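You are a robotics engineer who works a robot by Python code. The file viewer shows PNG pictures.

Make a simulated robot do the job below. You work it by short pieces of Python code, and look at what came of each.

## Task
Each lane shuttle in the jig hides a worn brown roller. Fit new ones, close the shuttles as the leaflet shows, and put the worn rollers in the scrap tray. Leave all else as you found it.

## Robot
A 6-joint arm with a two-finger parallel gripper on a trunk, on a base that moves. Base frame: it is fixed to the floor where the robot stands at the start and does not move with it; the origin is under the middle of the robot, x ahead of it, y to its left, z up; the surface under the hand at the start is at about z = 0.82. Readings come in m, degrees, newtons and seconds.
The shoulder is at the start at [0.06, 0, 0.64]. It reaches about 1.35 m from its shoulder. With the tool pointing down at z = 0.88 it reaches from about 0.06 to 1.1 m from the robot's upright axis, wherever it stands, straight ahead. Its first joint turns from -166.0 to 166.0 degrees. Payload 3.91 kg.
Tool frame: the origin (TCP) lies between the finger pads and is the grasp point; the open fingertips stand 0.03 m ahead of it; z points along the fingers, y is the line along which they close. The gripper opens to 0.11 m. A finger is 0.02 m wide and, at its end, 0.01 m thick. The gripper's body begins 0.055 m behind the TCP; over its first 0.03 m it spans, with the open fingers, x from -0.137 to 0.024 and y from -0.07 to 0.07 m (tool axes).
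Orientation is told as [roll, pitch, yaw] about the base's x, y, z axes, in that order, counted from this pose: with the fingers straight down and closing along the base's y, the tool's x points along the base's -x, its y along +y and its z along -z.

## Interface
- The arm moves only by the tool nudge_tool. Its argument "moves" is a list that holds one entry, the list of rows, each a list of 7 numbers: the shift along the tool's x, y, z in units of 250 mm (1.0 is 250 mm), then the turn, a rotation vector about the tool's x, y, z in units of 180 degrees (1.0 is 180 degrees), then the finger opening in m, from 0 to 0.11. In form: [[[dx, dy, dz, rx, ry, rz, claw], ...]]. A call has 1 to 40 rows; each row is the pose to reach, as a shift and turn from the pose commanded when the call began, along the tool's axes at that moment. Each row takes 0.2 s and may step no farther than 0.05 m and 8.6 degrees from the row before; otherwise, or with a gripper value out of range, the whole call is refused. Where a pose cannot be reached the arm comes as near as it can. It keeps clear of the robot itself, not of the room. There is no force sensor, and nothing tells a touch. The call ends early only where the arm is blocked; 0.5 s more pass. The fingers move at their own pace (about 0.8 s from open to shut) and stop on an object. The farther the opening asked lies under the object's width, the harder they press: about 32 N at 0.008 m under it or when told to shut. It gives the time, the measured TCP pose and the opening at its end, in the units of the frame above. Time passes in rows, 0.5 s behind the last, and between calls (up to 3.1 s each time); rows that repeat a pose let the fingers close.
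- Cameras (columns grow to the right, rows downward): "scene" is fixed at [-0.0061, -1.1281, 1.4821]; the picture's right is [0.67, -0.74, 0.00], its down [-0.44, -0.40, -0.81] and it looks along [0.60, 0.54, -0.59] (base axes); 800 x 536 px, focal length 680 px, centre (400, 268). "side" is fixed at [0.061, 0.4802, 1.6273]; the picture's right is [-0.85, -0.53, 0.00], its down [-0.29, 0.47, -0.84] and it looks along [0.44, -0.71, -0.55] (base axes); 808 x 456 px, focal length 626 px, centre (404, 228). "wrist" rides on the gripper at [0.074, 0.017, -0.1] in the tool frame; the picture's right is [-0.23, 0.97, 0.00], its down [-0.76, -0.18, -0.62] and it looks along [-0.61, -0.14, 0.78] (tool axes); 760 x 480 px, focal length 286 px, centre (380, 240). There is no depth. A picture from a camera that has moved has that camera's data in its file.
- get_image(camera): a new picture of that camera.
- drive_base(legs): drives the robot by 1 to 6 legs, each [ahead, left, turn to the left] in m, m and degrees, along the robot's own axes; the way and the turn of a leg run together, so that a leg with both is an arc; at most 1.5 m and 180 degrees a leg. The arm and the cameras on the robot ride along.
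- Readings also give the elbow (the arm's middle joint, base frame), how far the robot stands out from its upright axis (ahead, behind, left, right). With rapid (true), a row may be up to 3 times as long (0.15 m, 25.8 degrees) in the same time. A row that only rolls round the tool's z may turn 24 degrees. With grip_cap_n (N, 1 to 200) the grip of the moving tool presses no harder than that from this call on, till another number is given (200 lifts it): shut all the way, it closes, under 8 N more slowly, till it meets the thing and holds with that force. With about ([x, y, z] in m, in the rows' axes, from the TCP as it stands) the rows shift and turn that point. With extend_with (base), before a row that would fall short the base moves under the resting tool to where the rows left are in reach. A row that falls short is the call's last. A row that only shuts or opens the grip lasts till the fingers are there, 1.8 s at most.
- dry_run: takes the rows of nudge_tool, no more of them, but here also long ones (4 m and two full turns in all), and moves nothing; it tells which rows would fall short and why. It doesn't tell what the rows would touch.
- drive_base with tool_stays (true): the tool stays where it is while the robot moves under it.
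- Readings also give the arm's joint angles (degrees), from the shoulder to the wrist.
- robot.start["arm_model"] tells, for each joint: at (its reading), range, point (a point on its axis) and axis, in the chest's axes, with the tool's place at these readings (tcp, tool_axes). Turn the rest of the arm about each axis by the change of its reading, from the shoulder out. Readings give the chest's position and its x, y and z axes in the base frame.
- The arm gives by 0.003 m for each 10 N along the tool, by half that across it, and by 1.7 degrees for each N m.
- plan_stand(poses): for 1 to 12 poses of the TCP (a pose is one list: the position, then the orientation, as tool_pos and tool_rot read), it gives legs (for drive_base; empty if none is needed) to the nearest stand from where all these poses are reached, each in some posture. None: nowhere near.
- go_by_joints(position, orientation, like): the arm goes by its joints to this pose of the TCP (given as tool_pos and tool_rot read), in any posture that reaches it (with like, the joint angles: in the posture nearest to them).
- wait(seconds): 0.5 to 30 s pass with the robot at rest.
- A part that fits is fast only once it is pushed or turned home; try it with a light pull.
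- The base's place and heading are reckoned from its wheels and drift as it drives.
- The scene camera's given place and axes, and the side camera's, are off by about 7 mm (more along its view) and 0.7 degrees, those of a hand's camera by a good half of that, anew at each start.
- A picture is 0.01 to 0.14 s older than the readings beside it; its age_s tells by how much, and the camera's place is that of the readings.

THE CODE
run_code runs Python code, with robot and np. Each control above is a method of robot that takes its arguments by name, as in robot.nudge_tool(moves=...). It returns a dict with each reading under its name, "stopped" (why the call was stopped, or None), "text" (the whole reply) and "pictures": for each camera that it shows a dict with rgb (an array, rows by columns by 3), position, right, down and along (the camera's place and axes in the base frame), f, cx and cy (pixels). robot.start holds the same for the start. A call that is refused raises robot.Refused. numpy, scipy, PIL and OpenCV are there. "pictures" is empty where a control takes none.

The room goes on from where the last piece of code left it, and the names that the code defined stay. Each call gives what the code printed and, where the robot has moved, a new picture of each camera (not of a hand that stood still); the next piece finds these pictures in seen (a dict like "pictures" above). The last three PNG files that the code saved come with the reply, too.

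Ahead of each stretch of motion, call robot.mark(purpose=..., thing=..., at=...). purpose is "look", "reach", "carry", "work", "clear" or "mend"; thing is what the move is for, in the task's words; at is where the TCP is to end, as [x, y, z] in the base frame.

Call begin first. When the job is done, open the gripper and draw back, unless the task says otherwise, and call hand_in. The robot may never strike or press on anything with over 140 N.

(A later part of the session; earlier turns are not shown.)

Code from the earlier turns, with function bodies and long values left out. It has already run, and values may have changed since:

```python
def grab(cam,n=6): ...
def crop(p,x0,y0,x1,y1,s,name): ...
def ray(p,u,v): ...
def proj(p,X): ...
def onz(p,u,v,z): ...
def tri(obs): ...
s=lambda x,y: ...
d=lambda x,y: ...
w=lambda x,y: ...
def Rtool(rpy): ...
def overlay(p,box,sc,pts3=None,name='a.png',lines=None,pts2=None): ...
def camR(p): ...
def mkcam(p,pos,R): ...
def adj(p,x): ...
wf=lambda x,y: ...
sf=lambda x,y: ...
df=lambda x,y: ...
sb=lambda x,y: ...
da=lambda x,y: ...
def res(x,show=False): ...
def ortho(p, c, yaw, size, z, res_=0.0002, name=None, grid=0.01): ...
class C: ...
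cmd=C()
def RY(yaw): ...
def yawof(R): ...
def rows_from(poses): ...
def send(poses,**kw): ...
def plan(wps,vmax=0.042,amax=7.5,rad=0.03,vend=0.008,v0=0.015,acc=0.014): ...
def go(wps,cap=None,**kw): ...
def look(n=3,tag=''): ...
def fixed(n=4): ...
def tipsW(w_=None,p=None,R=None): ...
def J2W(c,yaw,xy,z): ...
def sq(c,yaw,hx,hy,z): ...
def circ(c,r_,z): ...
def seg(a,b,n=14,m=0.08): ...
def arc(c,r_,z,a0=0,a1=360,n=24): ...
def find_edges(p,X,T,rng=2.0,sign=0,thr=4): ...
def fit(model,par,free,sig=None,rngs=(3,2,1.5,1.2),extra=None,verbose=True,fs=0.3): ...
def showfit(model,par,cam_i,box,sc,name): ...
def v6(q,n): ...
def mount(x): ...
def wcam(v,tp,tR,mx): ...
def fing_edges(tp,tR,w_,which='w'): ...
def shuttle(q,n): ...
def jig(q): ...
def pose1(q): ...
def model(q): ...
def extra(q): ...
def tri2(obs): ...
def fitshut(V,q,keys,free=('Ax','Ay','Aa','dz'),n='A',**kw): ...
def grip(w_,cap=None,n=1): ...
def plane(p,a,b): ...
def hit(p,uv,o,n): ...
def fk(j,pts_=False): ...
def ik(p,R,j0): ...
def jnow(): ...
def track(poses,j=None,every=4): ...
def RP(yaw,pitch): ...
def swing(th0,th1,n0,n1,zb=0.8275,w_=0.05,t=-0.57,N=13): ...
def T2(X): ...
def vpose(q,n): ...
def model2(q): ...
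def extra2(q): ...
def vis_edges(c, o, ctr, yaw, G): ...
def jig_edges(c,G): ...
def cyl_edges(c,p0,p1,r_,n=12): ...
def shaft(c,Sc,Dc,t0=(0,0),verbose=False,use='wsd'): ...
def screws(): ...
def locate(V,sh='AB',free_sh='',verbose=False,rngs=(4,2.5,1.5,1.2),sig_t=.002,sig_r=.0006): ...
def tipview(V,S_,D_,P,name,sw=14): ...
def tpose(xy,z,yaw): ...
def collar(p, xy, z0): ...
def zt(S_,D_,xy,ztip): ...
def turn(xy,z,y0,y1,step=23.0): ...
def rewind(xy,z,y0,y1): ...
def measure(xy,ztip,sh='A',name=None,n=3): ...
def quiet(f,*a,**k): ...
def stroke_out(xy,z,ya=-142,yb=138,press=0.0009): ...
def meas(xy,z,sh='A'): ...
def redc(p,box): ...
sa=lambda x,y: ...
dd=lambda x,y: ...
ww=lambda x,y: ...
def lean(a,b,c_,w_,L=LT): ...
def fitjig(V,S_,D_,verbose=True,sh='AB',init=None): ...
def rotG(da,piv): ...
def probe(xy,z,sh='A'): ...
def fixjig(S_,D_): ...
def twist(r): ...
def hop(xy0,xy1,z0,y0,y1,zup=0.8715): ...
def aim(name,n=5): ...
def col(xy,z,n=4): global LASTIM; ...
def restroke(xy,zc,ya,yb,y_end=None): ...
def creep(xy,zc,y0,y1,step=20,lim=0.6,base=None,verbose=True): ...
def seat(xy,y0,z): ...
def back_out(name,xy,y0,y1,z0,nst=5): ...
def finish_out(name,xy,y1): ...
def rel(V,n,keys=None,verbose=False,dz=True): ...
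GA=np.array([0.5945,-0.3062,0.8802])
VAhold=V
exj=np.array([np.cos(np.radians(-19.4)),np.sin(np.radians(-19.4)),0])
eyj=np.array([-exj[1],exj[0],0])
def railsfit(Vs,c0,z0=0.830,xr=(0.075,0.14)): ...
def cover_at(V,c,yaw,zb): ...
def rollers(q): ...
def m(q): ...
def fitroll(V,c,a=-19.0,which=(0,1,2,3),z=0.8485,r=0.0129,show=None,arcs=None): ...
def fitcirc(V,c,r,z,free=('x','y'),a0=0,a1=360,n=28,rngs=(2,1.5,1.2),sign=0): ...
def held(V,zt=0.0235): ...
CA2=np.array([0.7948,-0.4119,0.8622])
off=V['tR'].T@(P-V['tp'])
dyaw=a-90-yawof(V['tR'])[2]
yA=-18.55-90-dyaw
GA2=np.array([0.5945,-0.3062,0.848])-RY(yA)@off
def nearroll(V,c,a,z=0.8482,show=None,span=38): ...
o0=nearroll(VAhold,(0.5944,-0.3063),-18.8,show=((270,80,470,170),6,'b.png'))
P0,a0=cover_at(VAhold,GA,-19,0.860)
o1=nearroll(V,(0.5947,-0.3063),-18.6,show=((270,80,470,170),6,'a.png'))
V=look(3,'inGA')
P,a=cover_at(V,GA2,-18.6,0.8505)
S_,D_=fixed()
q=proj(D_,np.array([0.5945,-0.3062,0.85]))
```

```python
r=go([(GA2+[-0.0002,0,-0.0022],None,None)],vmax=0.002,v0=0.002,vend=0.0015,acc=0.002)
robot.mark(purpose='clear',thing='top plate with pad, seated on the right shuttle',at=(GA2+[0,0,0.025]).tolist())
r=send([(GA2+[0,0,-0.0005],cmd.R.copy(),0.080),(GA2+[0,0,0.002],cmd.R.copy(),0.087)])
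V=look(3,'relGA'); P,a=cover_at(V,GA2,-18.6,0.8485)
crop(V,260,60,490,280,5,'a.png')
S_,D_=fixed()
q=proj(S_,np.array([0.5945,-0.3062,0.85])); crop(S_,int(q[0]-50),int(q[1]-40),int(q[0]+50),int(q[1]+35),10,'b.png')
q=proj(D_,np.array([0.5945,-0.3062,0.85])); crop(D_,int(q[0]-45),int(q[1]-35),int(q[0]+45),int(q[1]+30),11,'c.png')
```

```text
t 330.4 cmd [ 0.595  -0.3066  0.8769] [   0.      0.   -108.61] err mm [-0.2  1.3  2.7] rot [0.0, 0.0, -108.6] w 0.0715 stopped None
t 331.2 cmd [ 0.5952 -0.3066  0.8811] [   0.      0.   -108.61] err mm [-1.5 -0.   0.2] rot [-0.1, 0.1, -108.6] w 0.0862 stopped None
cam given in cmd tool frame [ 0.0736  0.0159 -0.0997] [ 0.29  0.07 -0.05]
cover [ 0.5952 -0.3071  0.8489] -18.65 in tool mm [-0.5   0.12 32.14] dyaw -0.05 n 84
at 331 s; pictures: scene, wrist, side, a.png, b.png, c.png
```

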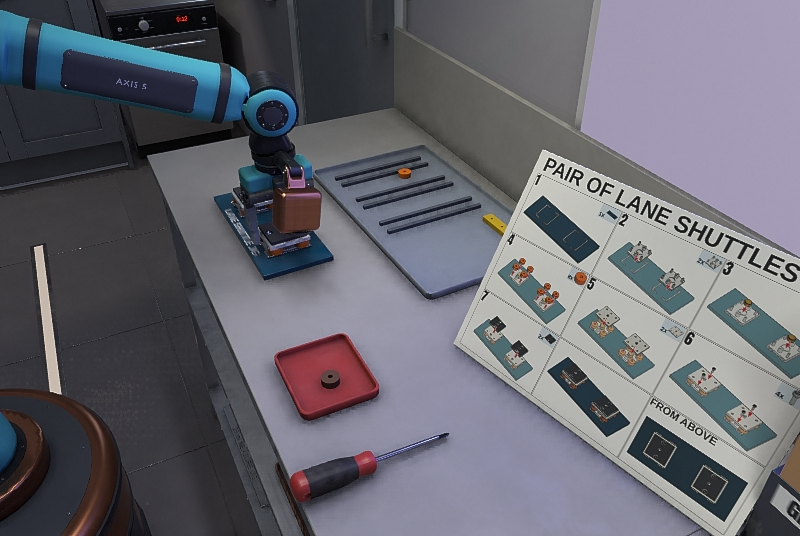

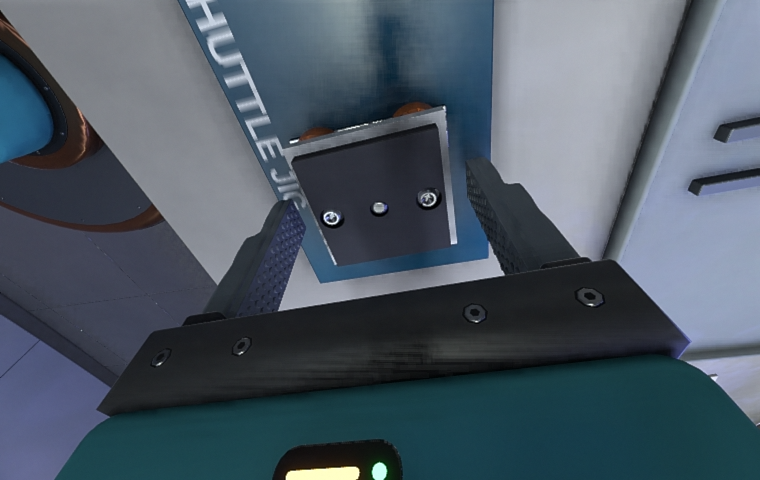

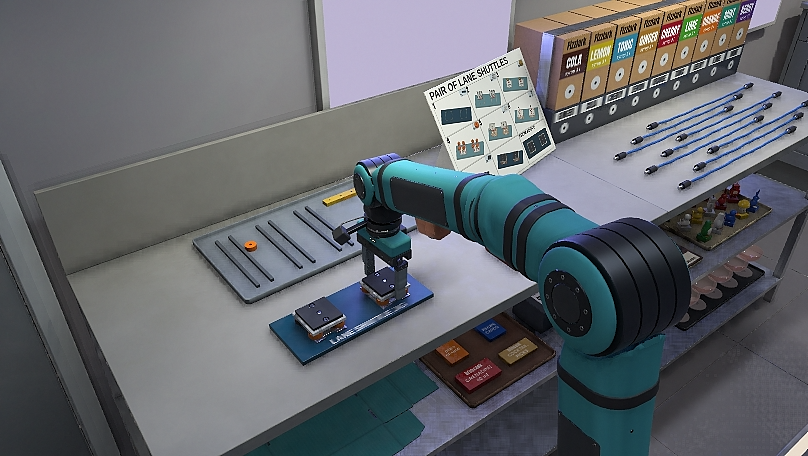

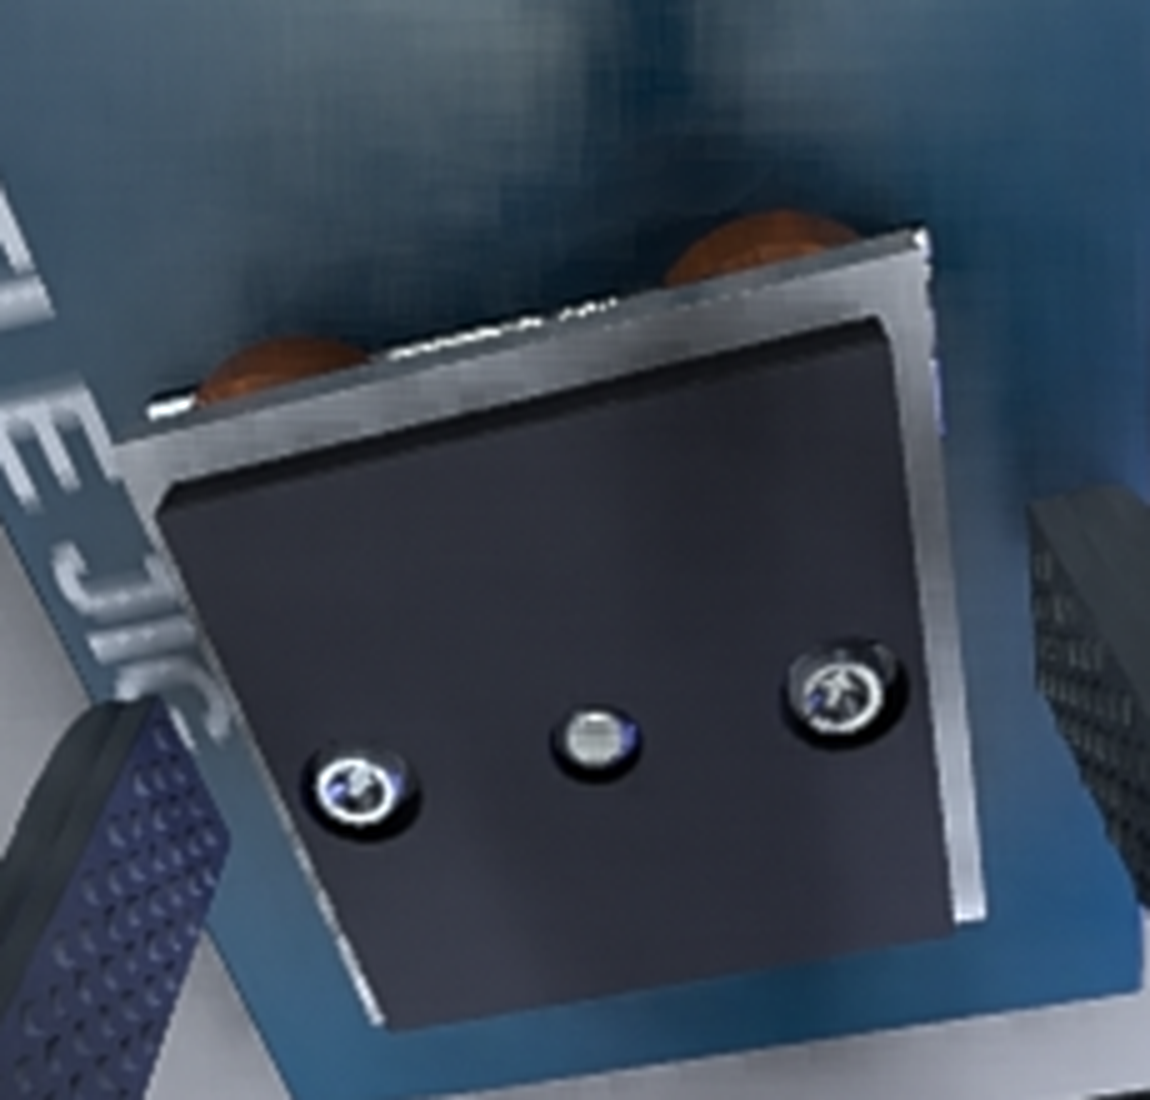

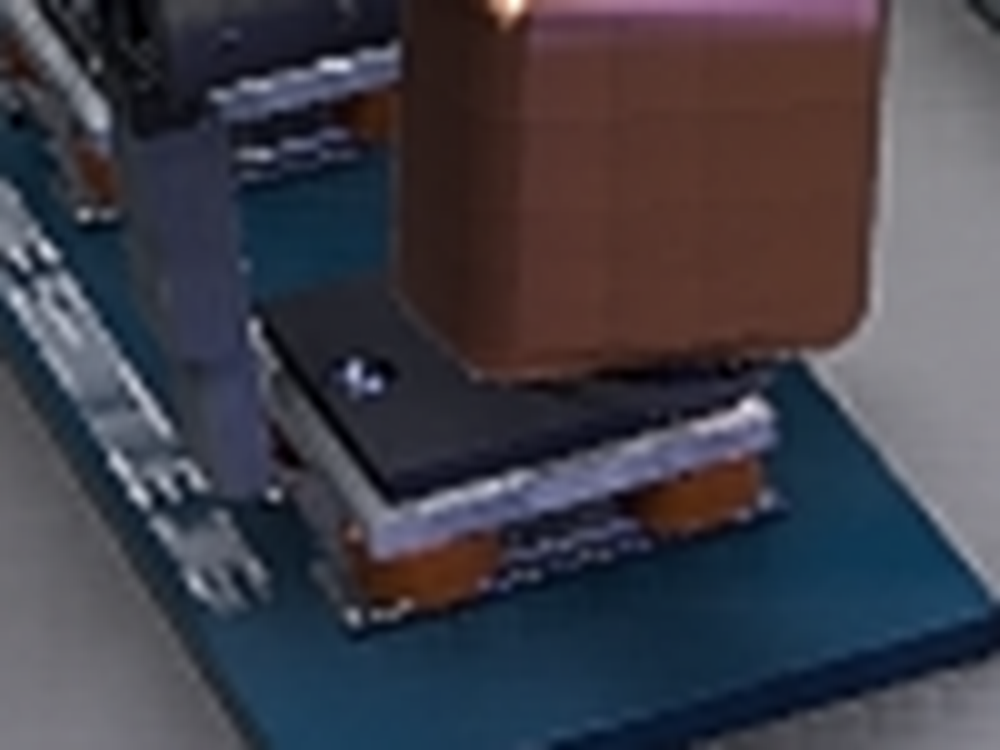

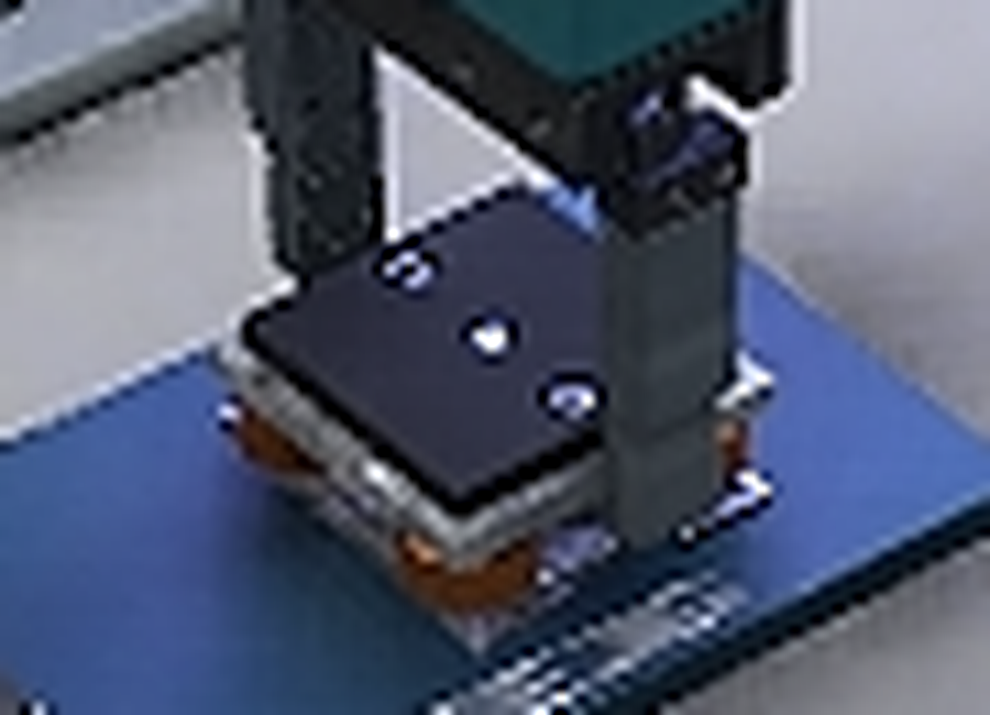

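```python
GB=np.array([0.6450,-0.1664,0.8798]); YB=-109.3
robot.mark(purpose='reach',thing='top plate with pad of the left shuttle',at=GB.tolist())
r=go([(np.r_[GA2[:2],0.908],None,0.088,0.018),(np.r_[GB[:2],0.912],YB,None),(np.r_[GB[:2],0.897],None,None,0.015)],vmax=0.035,v0=0.008,vend=0.006,rad=0.016)
V=look(3,'overGB'); P,a=cover_at(V,GB,-19.36,0.849)
crop(V,220,40,560,300,4,'a.png')
```

```text
t 333.3 cmd [ 0.645  -0.1664  0.897 ] [   0.     0.  -109.3] err mm [-0.2  0.9  0.8] rot [0.0, -0.2, -109.1] w 0.0876 stopped None
cam given in cmd tool frame [ 0.0737  0.0157 -0.1007] [ 0.12 -0.25 -0.19]
cover [ 0.6463 -0.1656  0.8483] -19.43 in tool mm [ 1.2   0.91 48.72] dyaw -0.13 n 82
at 333 s; pictures: scene, wrist, side, a.png
```

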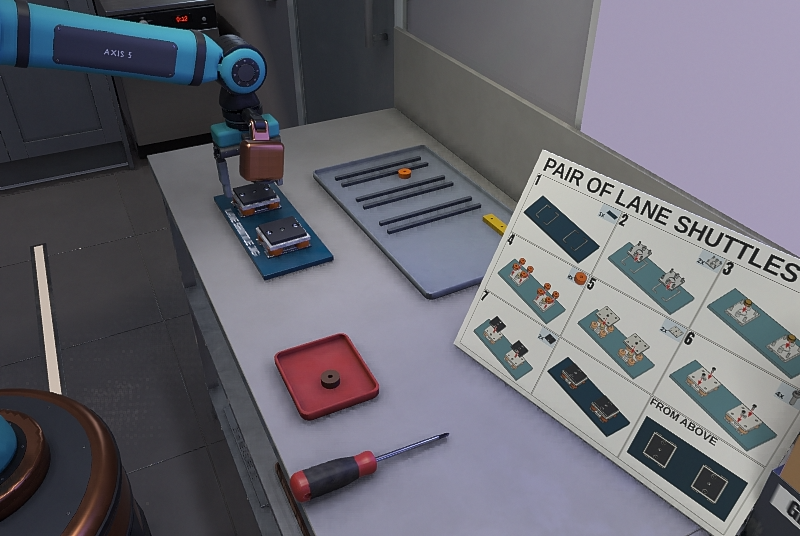

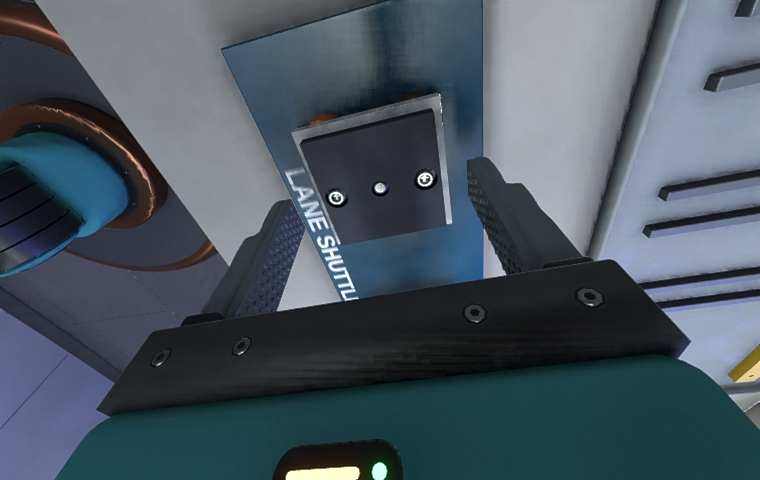

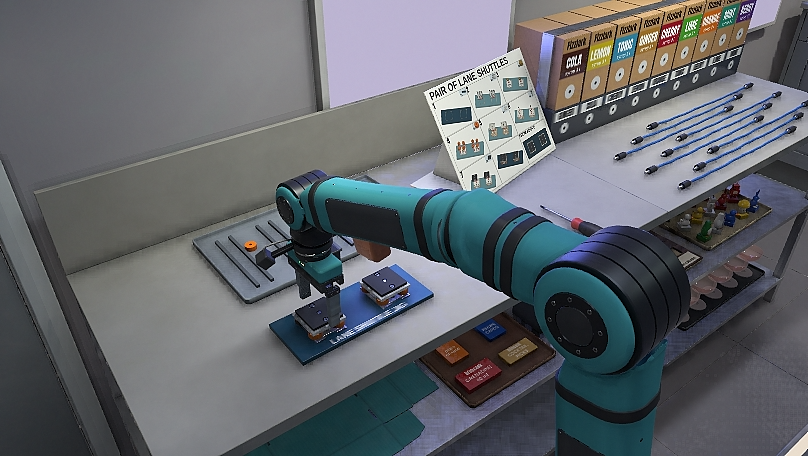

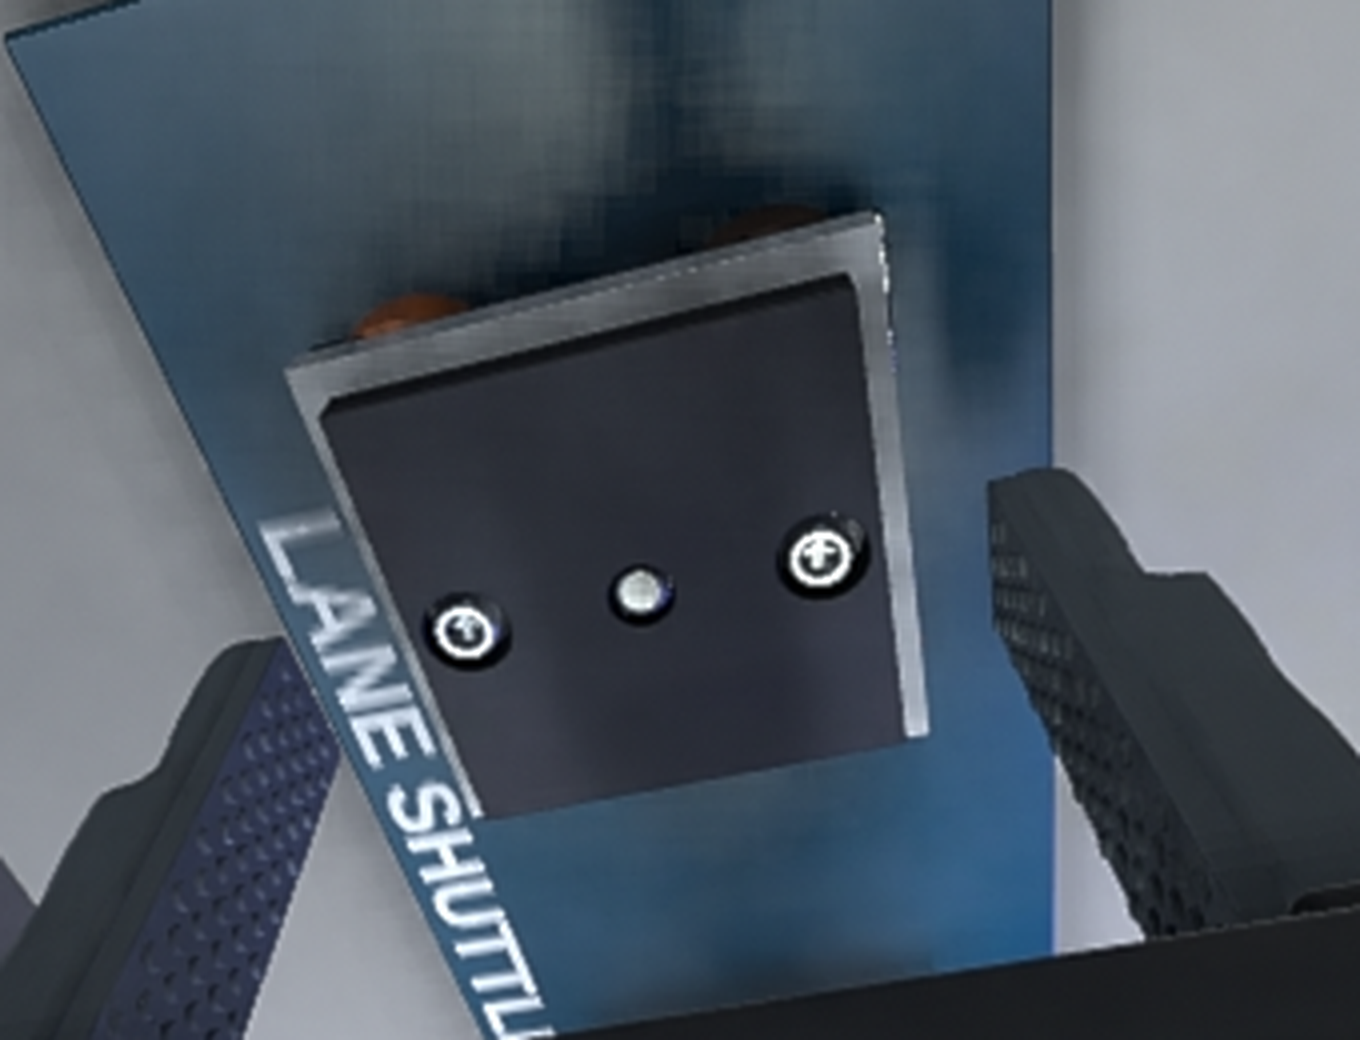

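```python
GB=np.array([0.6459,-0.1657,0.8795])
r=go([(GB,YB,0.084)],vmax=0.01,v0=0.007,vend=0.003,acc=0.004)
r=grip(0.0,cap=20)
V0=look(2,'gripB'); P,a=cover_at(V0,GB,-19.4,0.848)
RB=np.r_[(np.array([0.785,-0.3005,0])+0.047*exj)[:2],0.862]
robot.mark(purpose='carry',thing='top plate with pad of the left shuttle, off its chassis and onto the rails',at=RB.tolist())
r=go([(GB+[0,0,0.012],None,None)],vmax=0.003,v0=0.0015,vend=0.003,acc=0.001)
V=look(3,'liftB'); VBhold=V; P,a=cover_at(V,GB,-19.4,0.860)
crop(V,220,40,560,300,4,'a.png')
S_,D_=fixed()
q=proj(S_,np.r_[GB[:2],0.85]); crop(S_,int(q[0]-50),int(q[1]-40),int(q[0]+50),int(q[1]+35),10,'b.png')
q=proj(D_,np.r_[GB[:2],0.85]); crop(D_,int(q[0]-45),int(q[1]-35),int(q[0]+45),int(q[1]+30),11,'c.png')
```

```text
t 334.2 cmd [ 0.6459 -0.1657  0.8795] [   0.     0.  -109.3] err mm [1.1 0.9 1.2] rot [-0.1, -0.1, -109.1] w 0.0848 stopped None
t 335.2 cmd [ 0.6459 -0.1657  0.8795] [   0.     0.  -109.3] err mm [0.9 0.8 0.9] rot [-0.1, -0.1, -109.1] w 0.0716 stopped None
cam given in cmd tool frame [ 0.0752  0.0153 -0.0996] [ 0.23 -0.13 -0.25]
cover [ 0.6457 -0.1663  0.8486] -19.43 in tool mm [-0.62  0.05 30.88] dyaw -0.13 n 84
t 336.7 cmd [ 0.6459 -0.1657  0.8915] [   0.     0.  -109.3] err mm [-0.2  1.  -0.7] rot [-0.2, -0.1, -109.1] w 0.0716 stopped None
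cam given in cmd tool frame [ 0.0751  0.0171 -0.0993] [ 0.28 -0.22 -0.08]
cover [ 0.6457 -0.1663  0.8606] -19.41 in tool mm [-0.64  0.03 30.92] dyaw -0.11 n 84
at 337 s; pictures: scene, wrist, side, a.png, b.png, c.png
```

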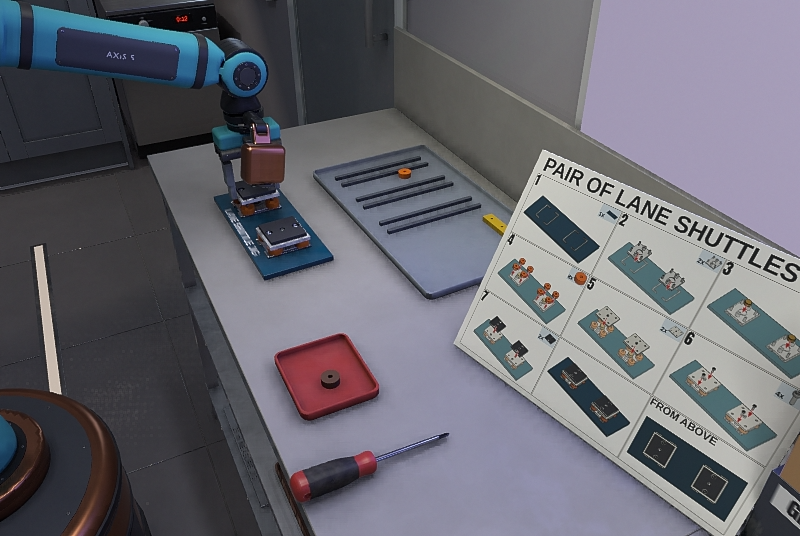

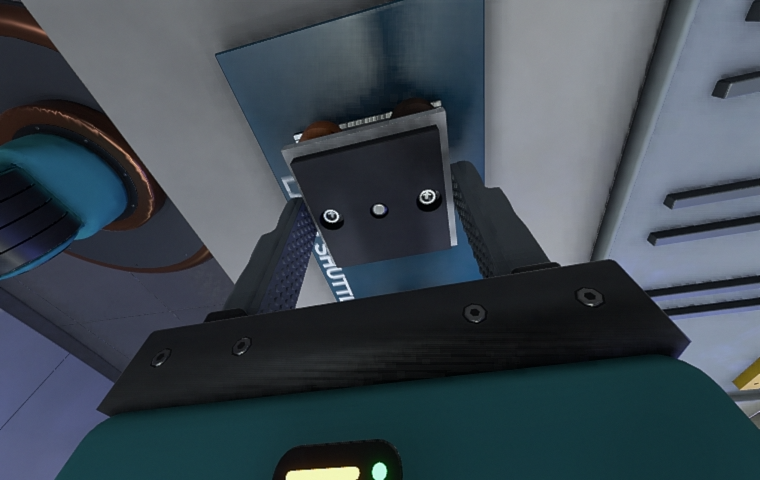

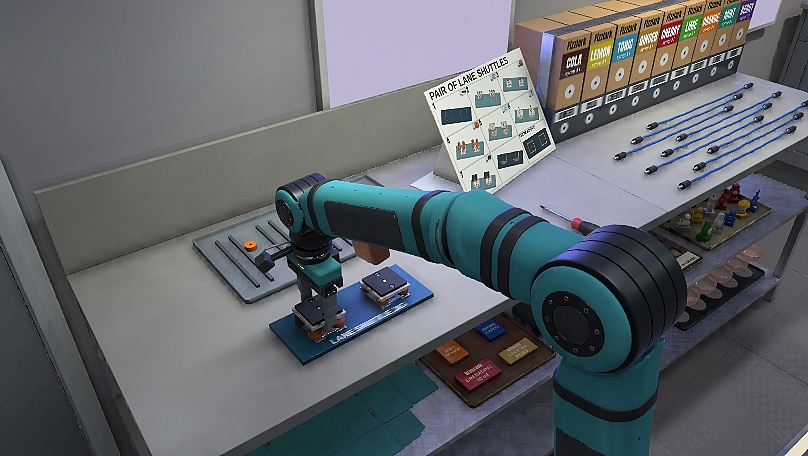

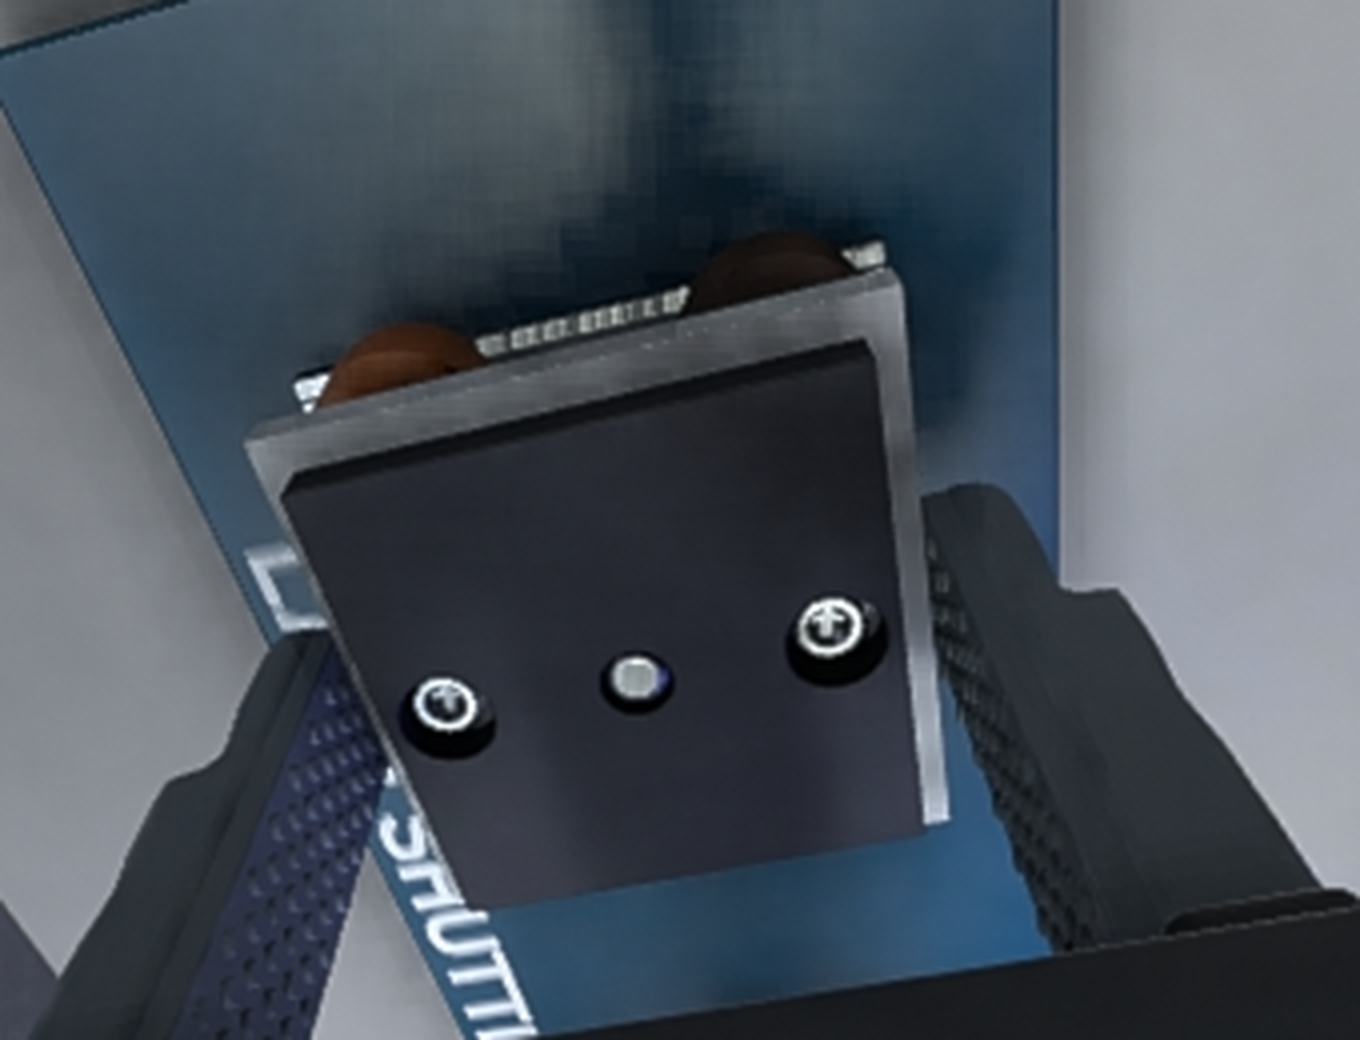

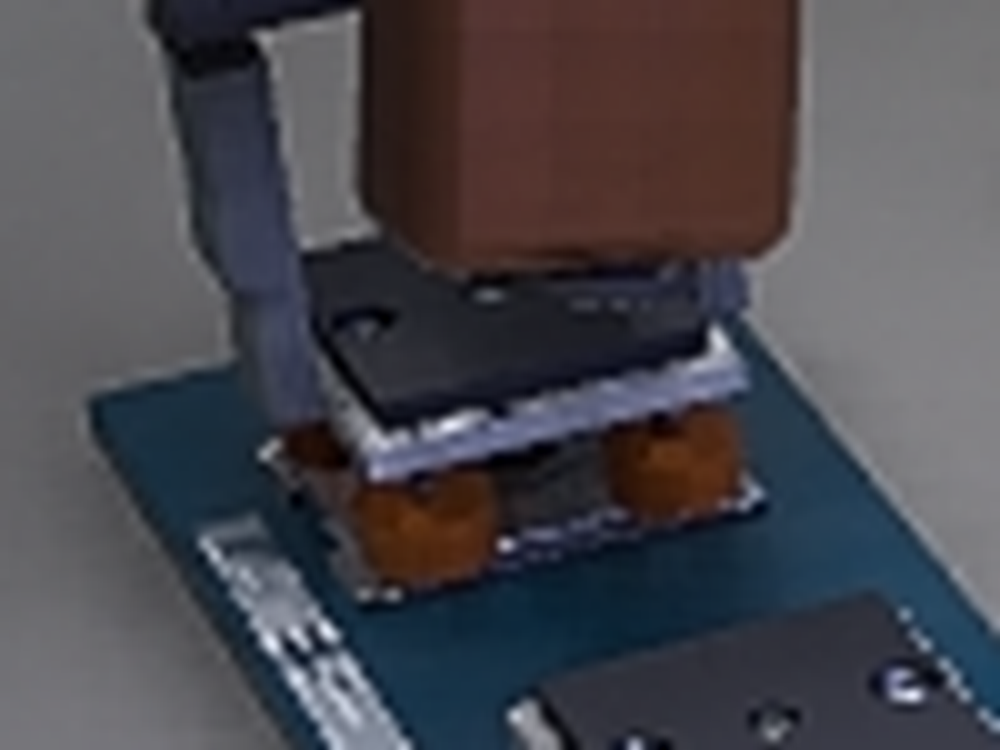

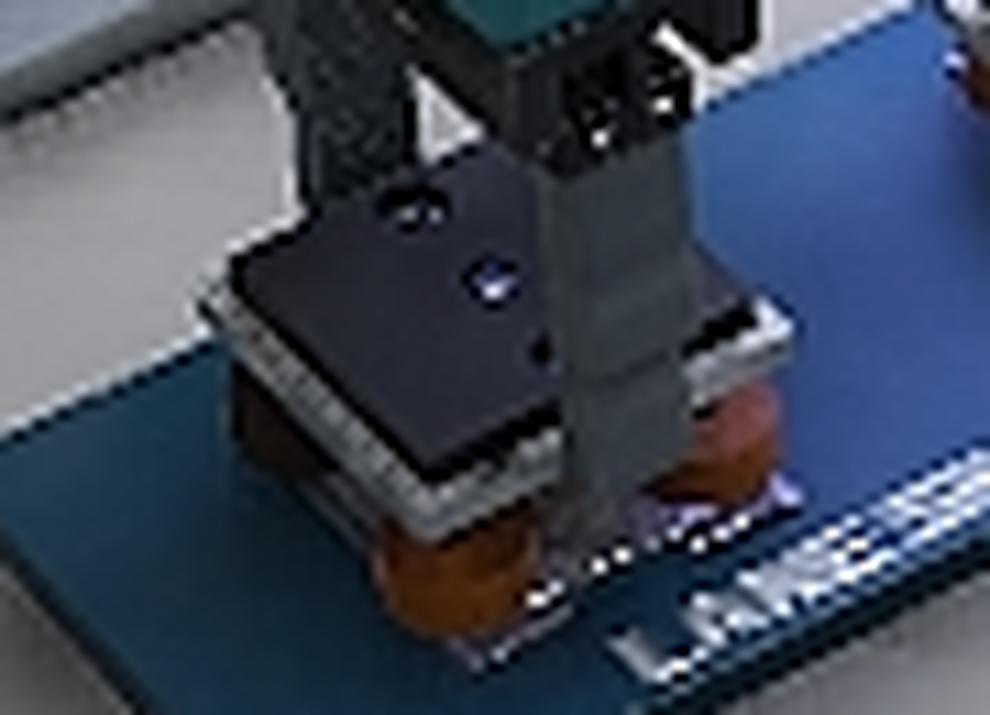

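```python
RB=np.array([0.8608,-0.2258,0.8608])
robot.mark(purpose='carry',thing='top plate with pad of the left shuttle, onto the rails',at=RB.tolist())
r=go([(GB+[0,0,0.035],None,None,0.015),(np.r_[RB[:2],0.913],-109.4,None),(np.r_[RB[:2],0.879],None,None,0.02)],vmax=0.035,v0=0.008,vend=0.006,acc=0.009)
V=look(3,'railB')
ortho(V,RB+0.06*exj,-19.4,(0.24,0.2),0.8308,0.0002,'a.png')
S_,D_=fixed()
q=proj(S_,np.r_[GB[:2],0.85]); crop(S_,int(q[0]-50),int(q[1]-40),int(q[0]+50),int(q[1]+35),10,'b.png')
qr=dict(x=0.645,y=-0.1656,a=-19.3,hx=0.0236,hy=0.0236,r=0.0129,z=0.8488)
def m(q):
    return [(c,*arc(P,q['r'],q['z'],n=20)) for c in(S_,) for P in rollers(q)]
o=fit(m,qr,['x','y','a'],rngs=(2,1.5,1.2,1)); print(np.array(rollers(o)))
```

```text
t 339.4 cmd [ 0.8608 -0.2258  0.879 ] [   0.     0.  -109.4] err mm [0.9 1.4 0. ] rot [-0.2, -0.1, -109.1] w 0.0716 stopped None
cam given in cmd tool frame [ 0.0751  0.0164 -0.1001] [ 0.33 -0.13 -0.17]
n 75 med px 0.10552238035139504
{'x': (0.64489, 0.00015), 'y': (-0.16593, 0.00018), 'a': (-19.27545, 0.27869)}
[[ 0.6148 -0.1804  0.8488]
 [ 0.6594 -0.196   0.8488]
 [ 0.675  -0.1514  0.8488]
 [ 0.6304 -0.1359  0.8488]]
at 339 s; pictures: scene, wrist, side, a.png, b.png
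```

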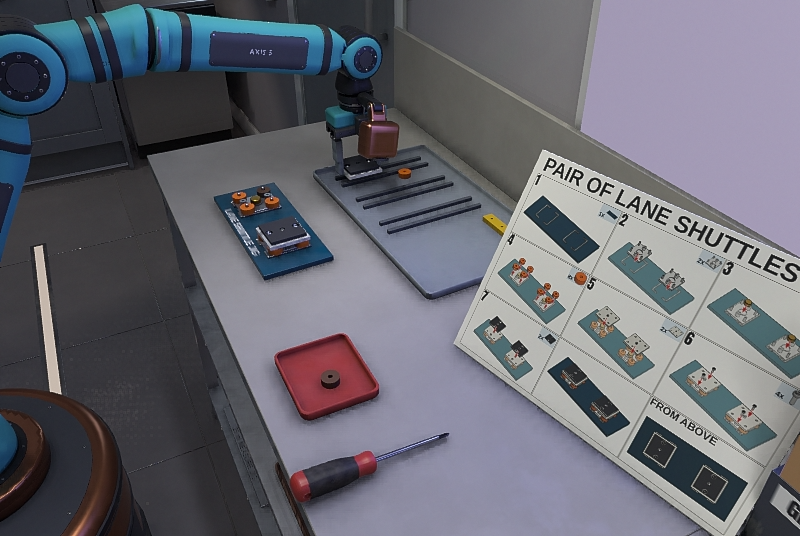

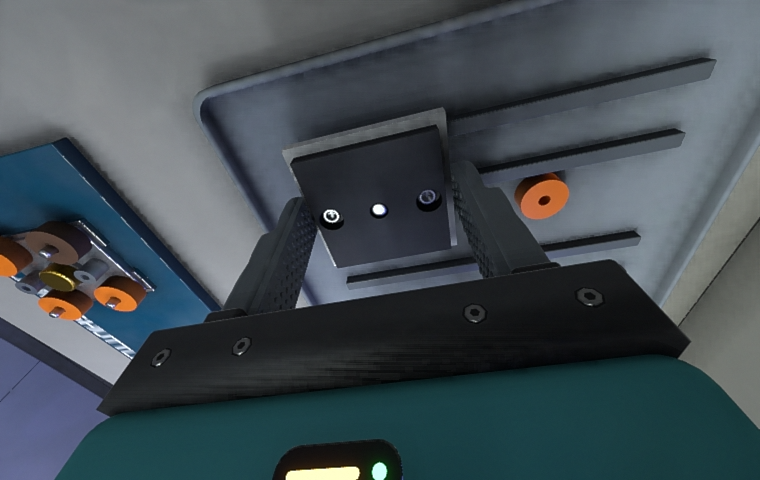

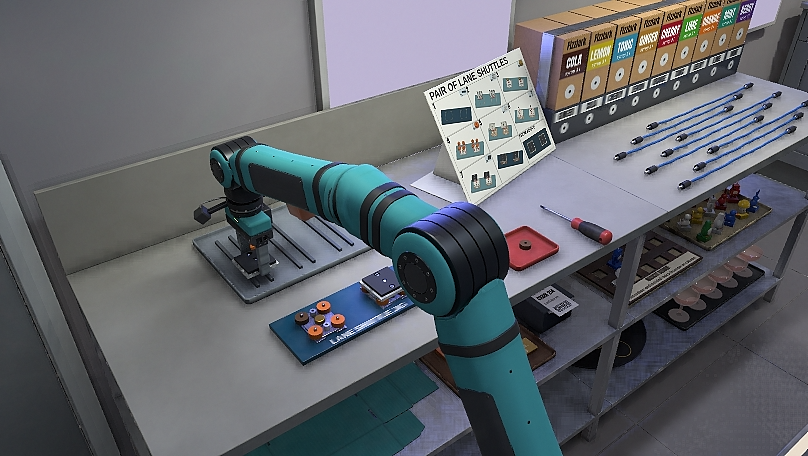

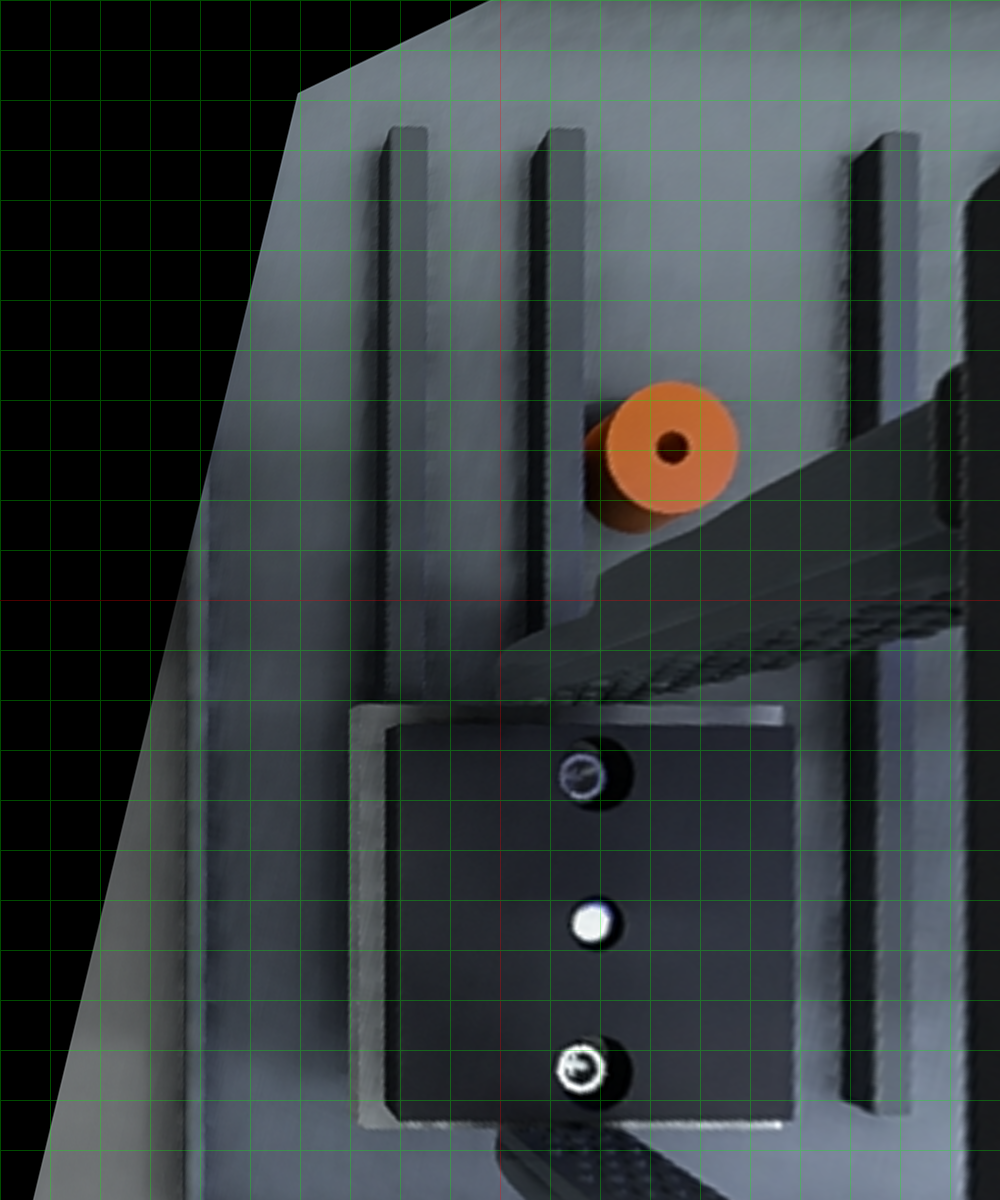

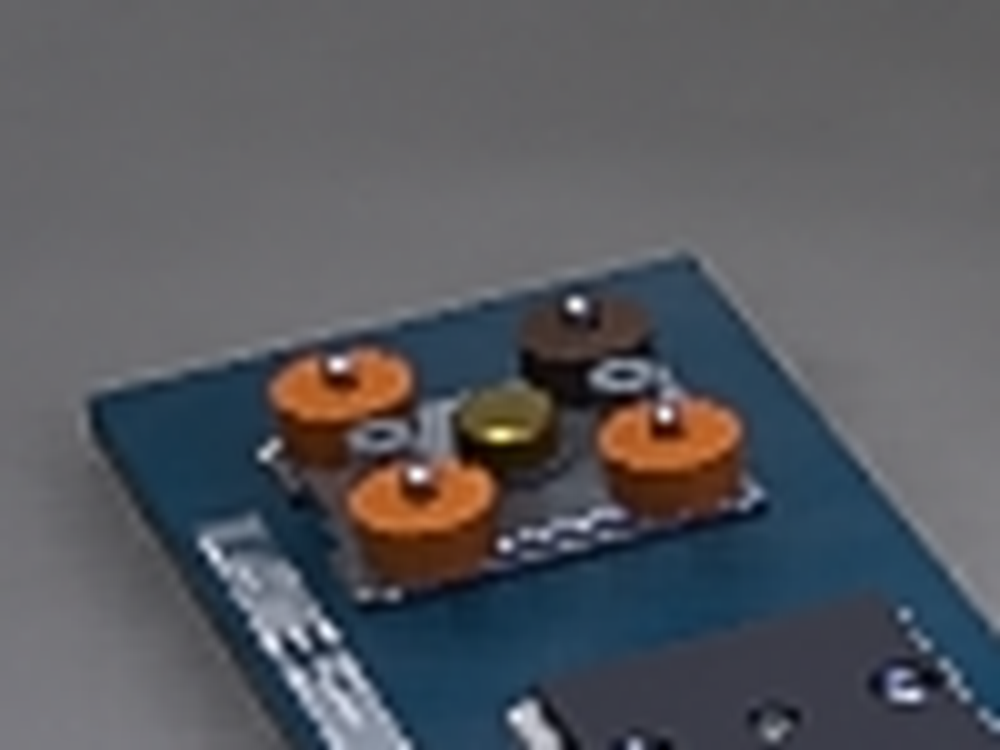

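```python
c=fitcirc(V,RB+0.0885*exj-0.0314*eyj,0.0128,0.835,('x','y','z'),rngs=(5,3,2,1.5,1.2)); print('roller1',c['x'],c['y'],c['z'],c['n'])
N1=np.array([c['x'],c['y'],0.8574])
CB=np.r_[(RB+0.003*eyj)[:2],0.8608]
r=go([(CB+[0,0,0.006],None,None,0.008),(CB,None,None,0.003)],v0=0.005,vend=0.002,acc=0.003,rad=0.004)
robot.mark(purpose='clear',thing='top plate with pad, left on the rails',at=(CB+[0,0,0.03]).tolist())
r=send([(CB+[0,0,0.001],cmd.R.copy(),0.080),(CB+[0,0,0.003],cmd.R.copy(),0.086)])
V=look(2,'relB'); cB=cover_at(V,CB,-19.5,0.831)
crop(V,220,40,620,300,3.5,'b.png')
WB=np.array([0.6754,-0.1517,0.871])
robot.mark(purpose='reach',thing='worn brown roller of the left shuttle',at=WB.tolist())
r=go([(CB+[0,0,0.028],None,0.086,0.02),(np.r_[CB[:2]-0.05*exj[:2],0.912],None,0.07),(np.r_[WB[:2]+0.03*exj[:2],0.912],-109.3,0.039),(np.r_[WB[:2],0.892],None,0.037,0.02)],v0=0.008,vend=0.006,rad=0.02)
V=look(3,'overWB')
crop(V,220,100,500,320,5,'a.png')
```

```text
roller1 0.9337256984637183 -0.2849164782305803 0.8348422903708468 28
t 340.8 cmd [ 0.8618 -0.223   0.8608] [   0.     0.  -109.4] err mm [-0.6 -0.8  0. ] rot [-0.1, -0.1, -109.1] w 0.0716 stopped None
t 341.9 cmd [ 0.8618 -0.223   0.8638] [   0.     0.  -109.4] err mm [-0.8  0.5 -0.4] rot [-0.2, 0.0, -109.7] w 0.0852 stopped None
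cam given in cmd tool frame [ 0.0745  0.0183 -0.0993] [ 0.27 -0.19  0.12]
cover [ 0.8612 -0.2234  0.8312] -19.08 in tool mm [-0.59 -0.47 32.64] dyaw 0.32 n 84
t 344.3 cmd [ 0.6754 -0.1517  0.892 ] [   0.     0.  -109.3] err mm [-0.2  0.4 -0.1] rot [-0.2, 0.0, -109.4] w 0.0367 stopped None
cam given in cmd tool frame [ 0.0744  0.0159 -0.0992] [ 0.29 -0.1   0.07]
at 344 s; pictures: scene, wrist, side, b.png, a.png
```

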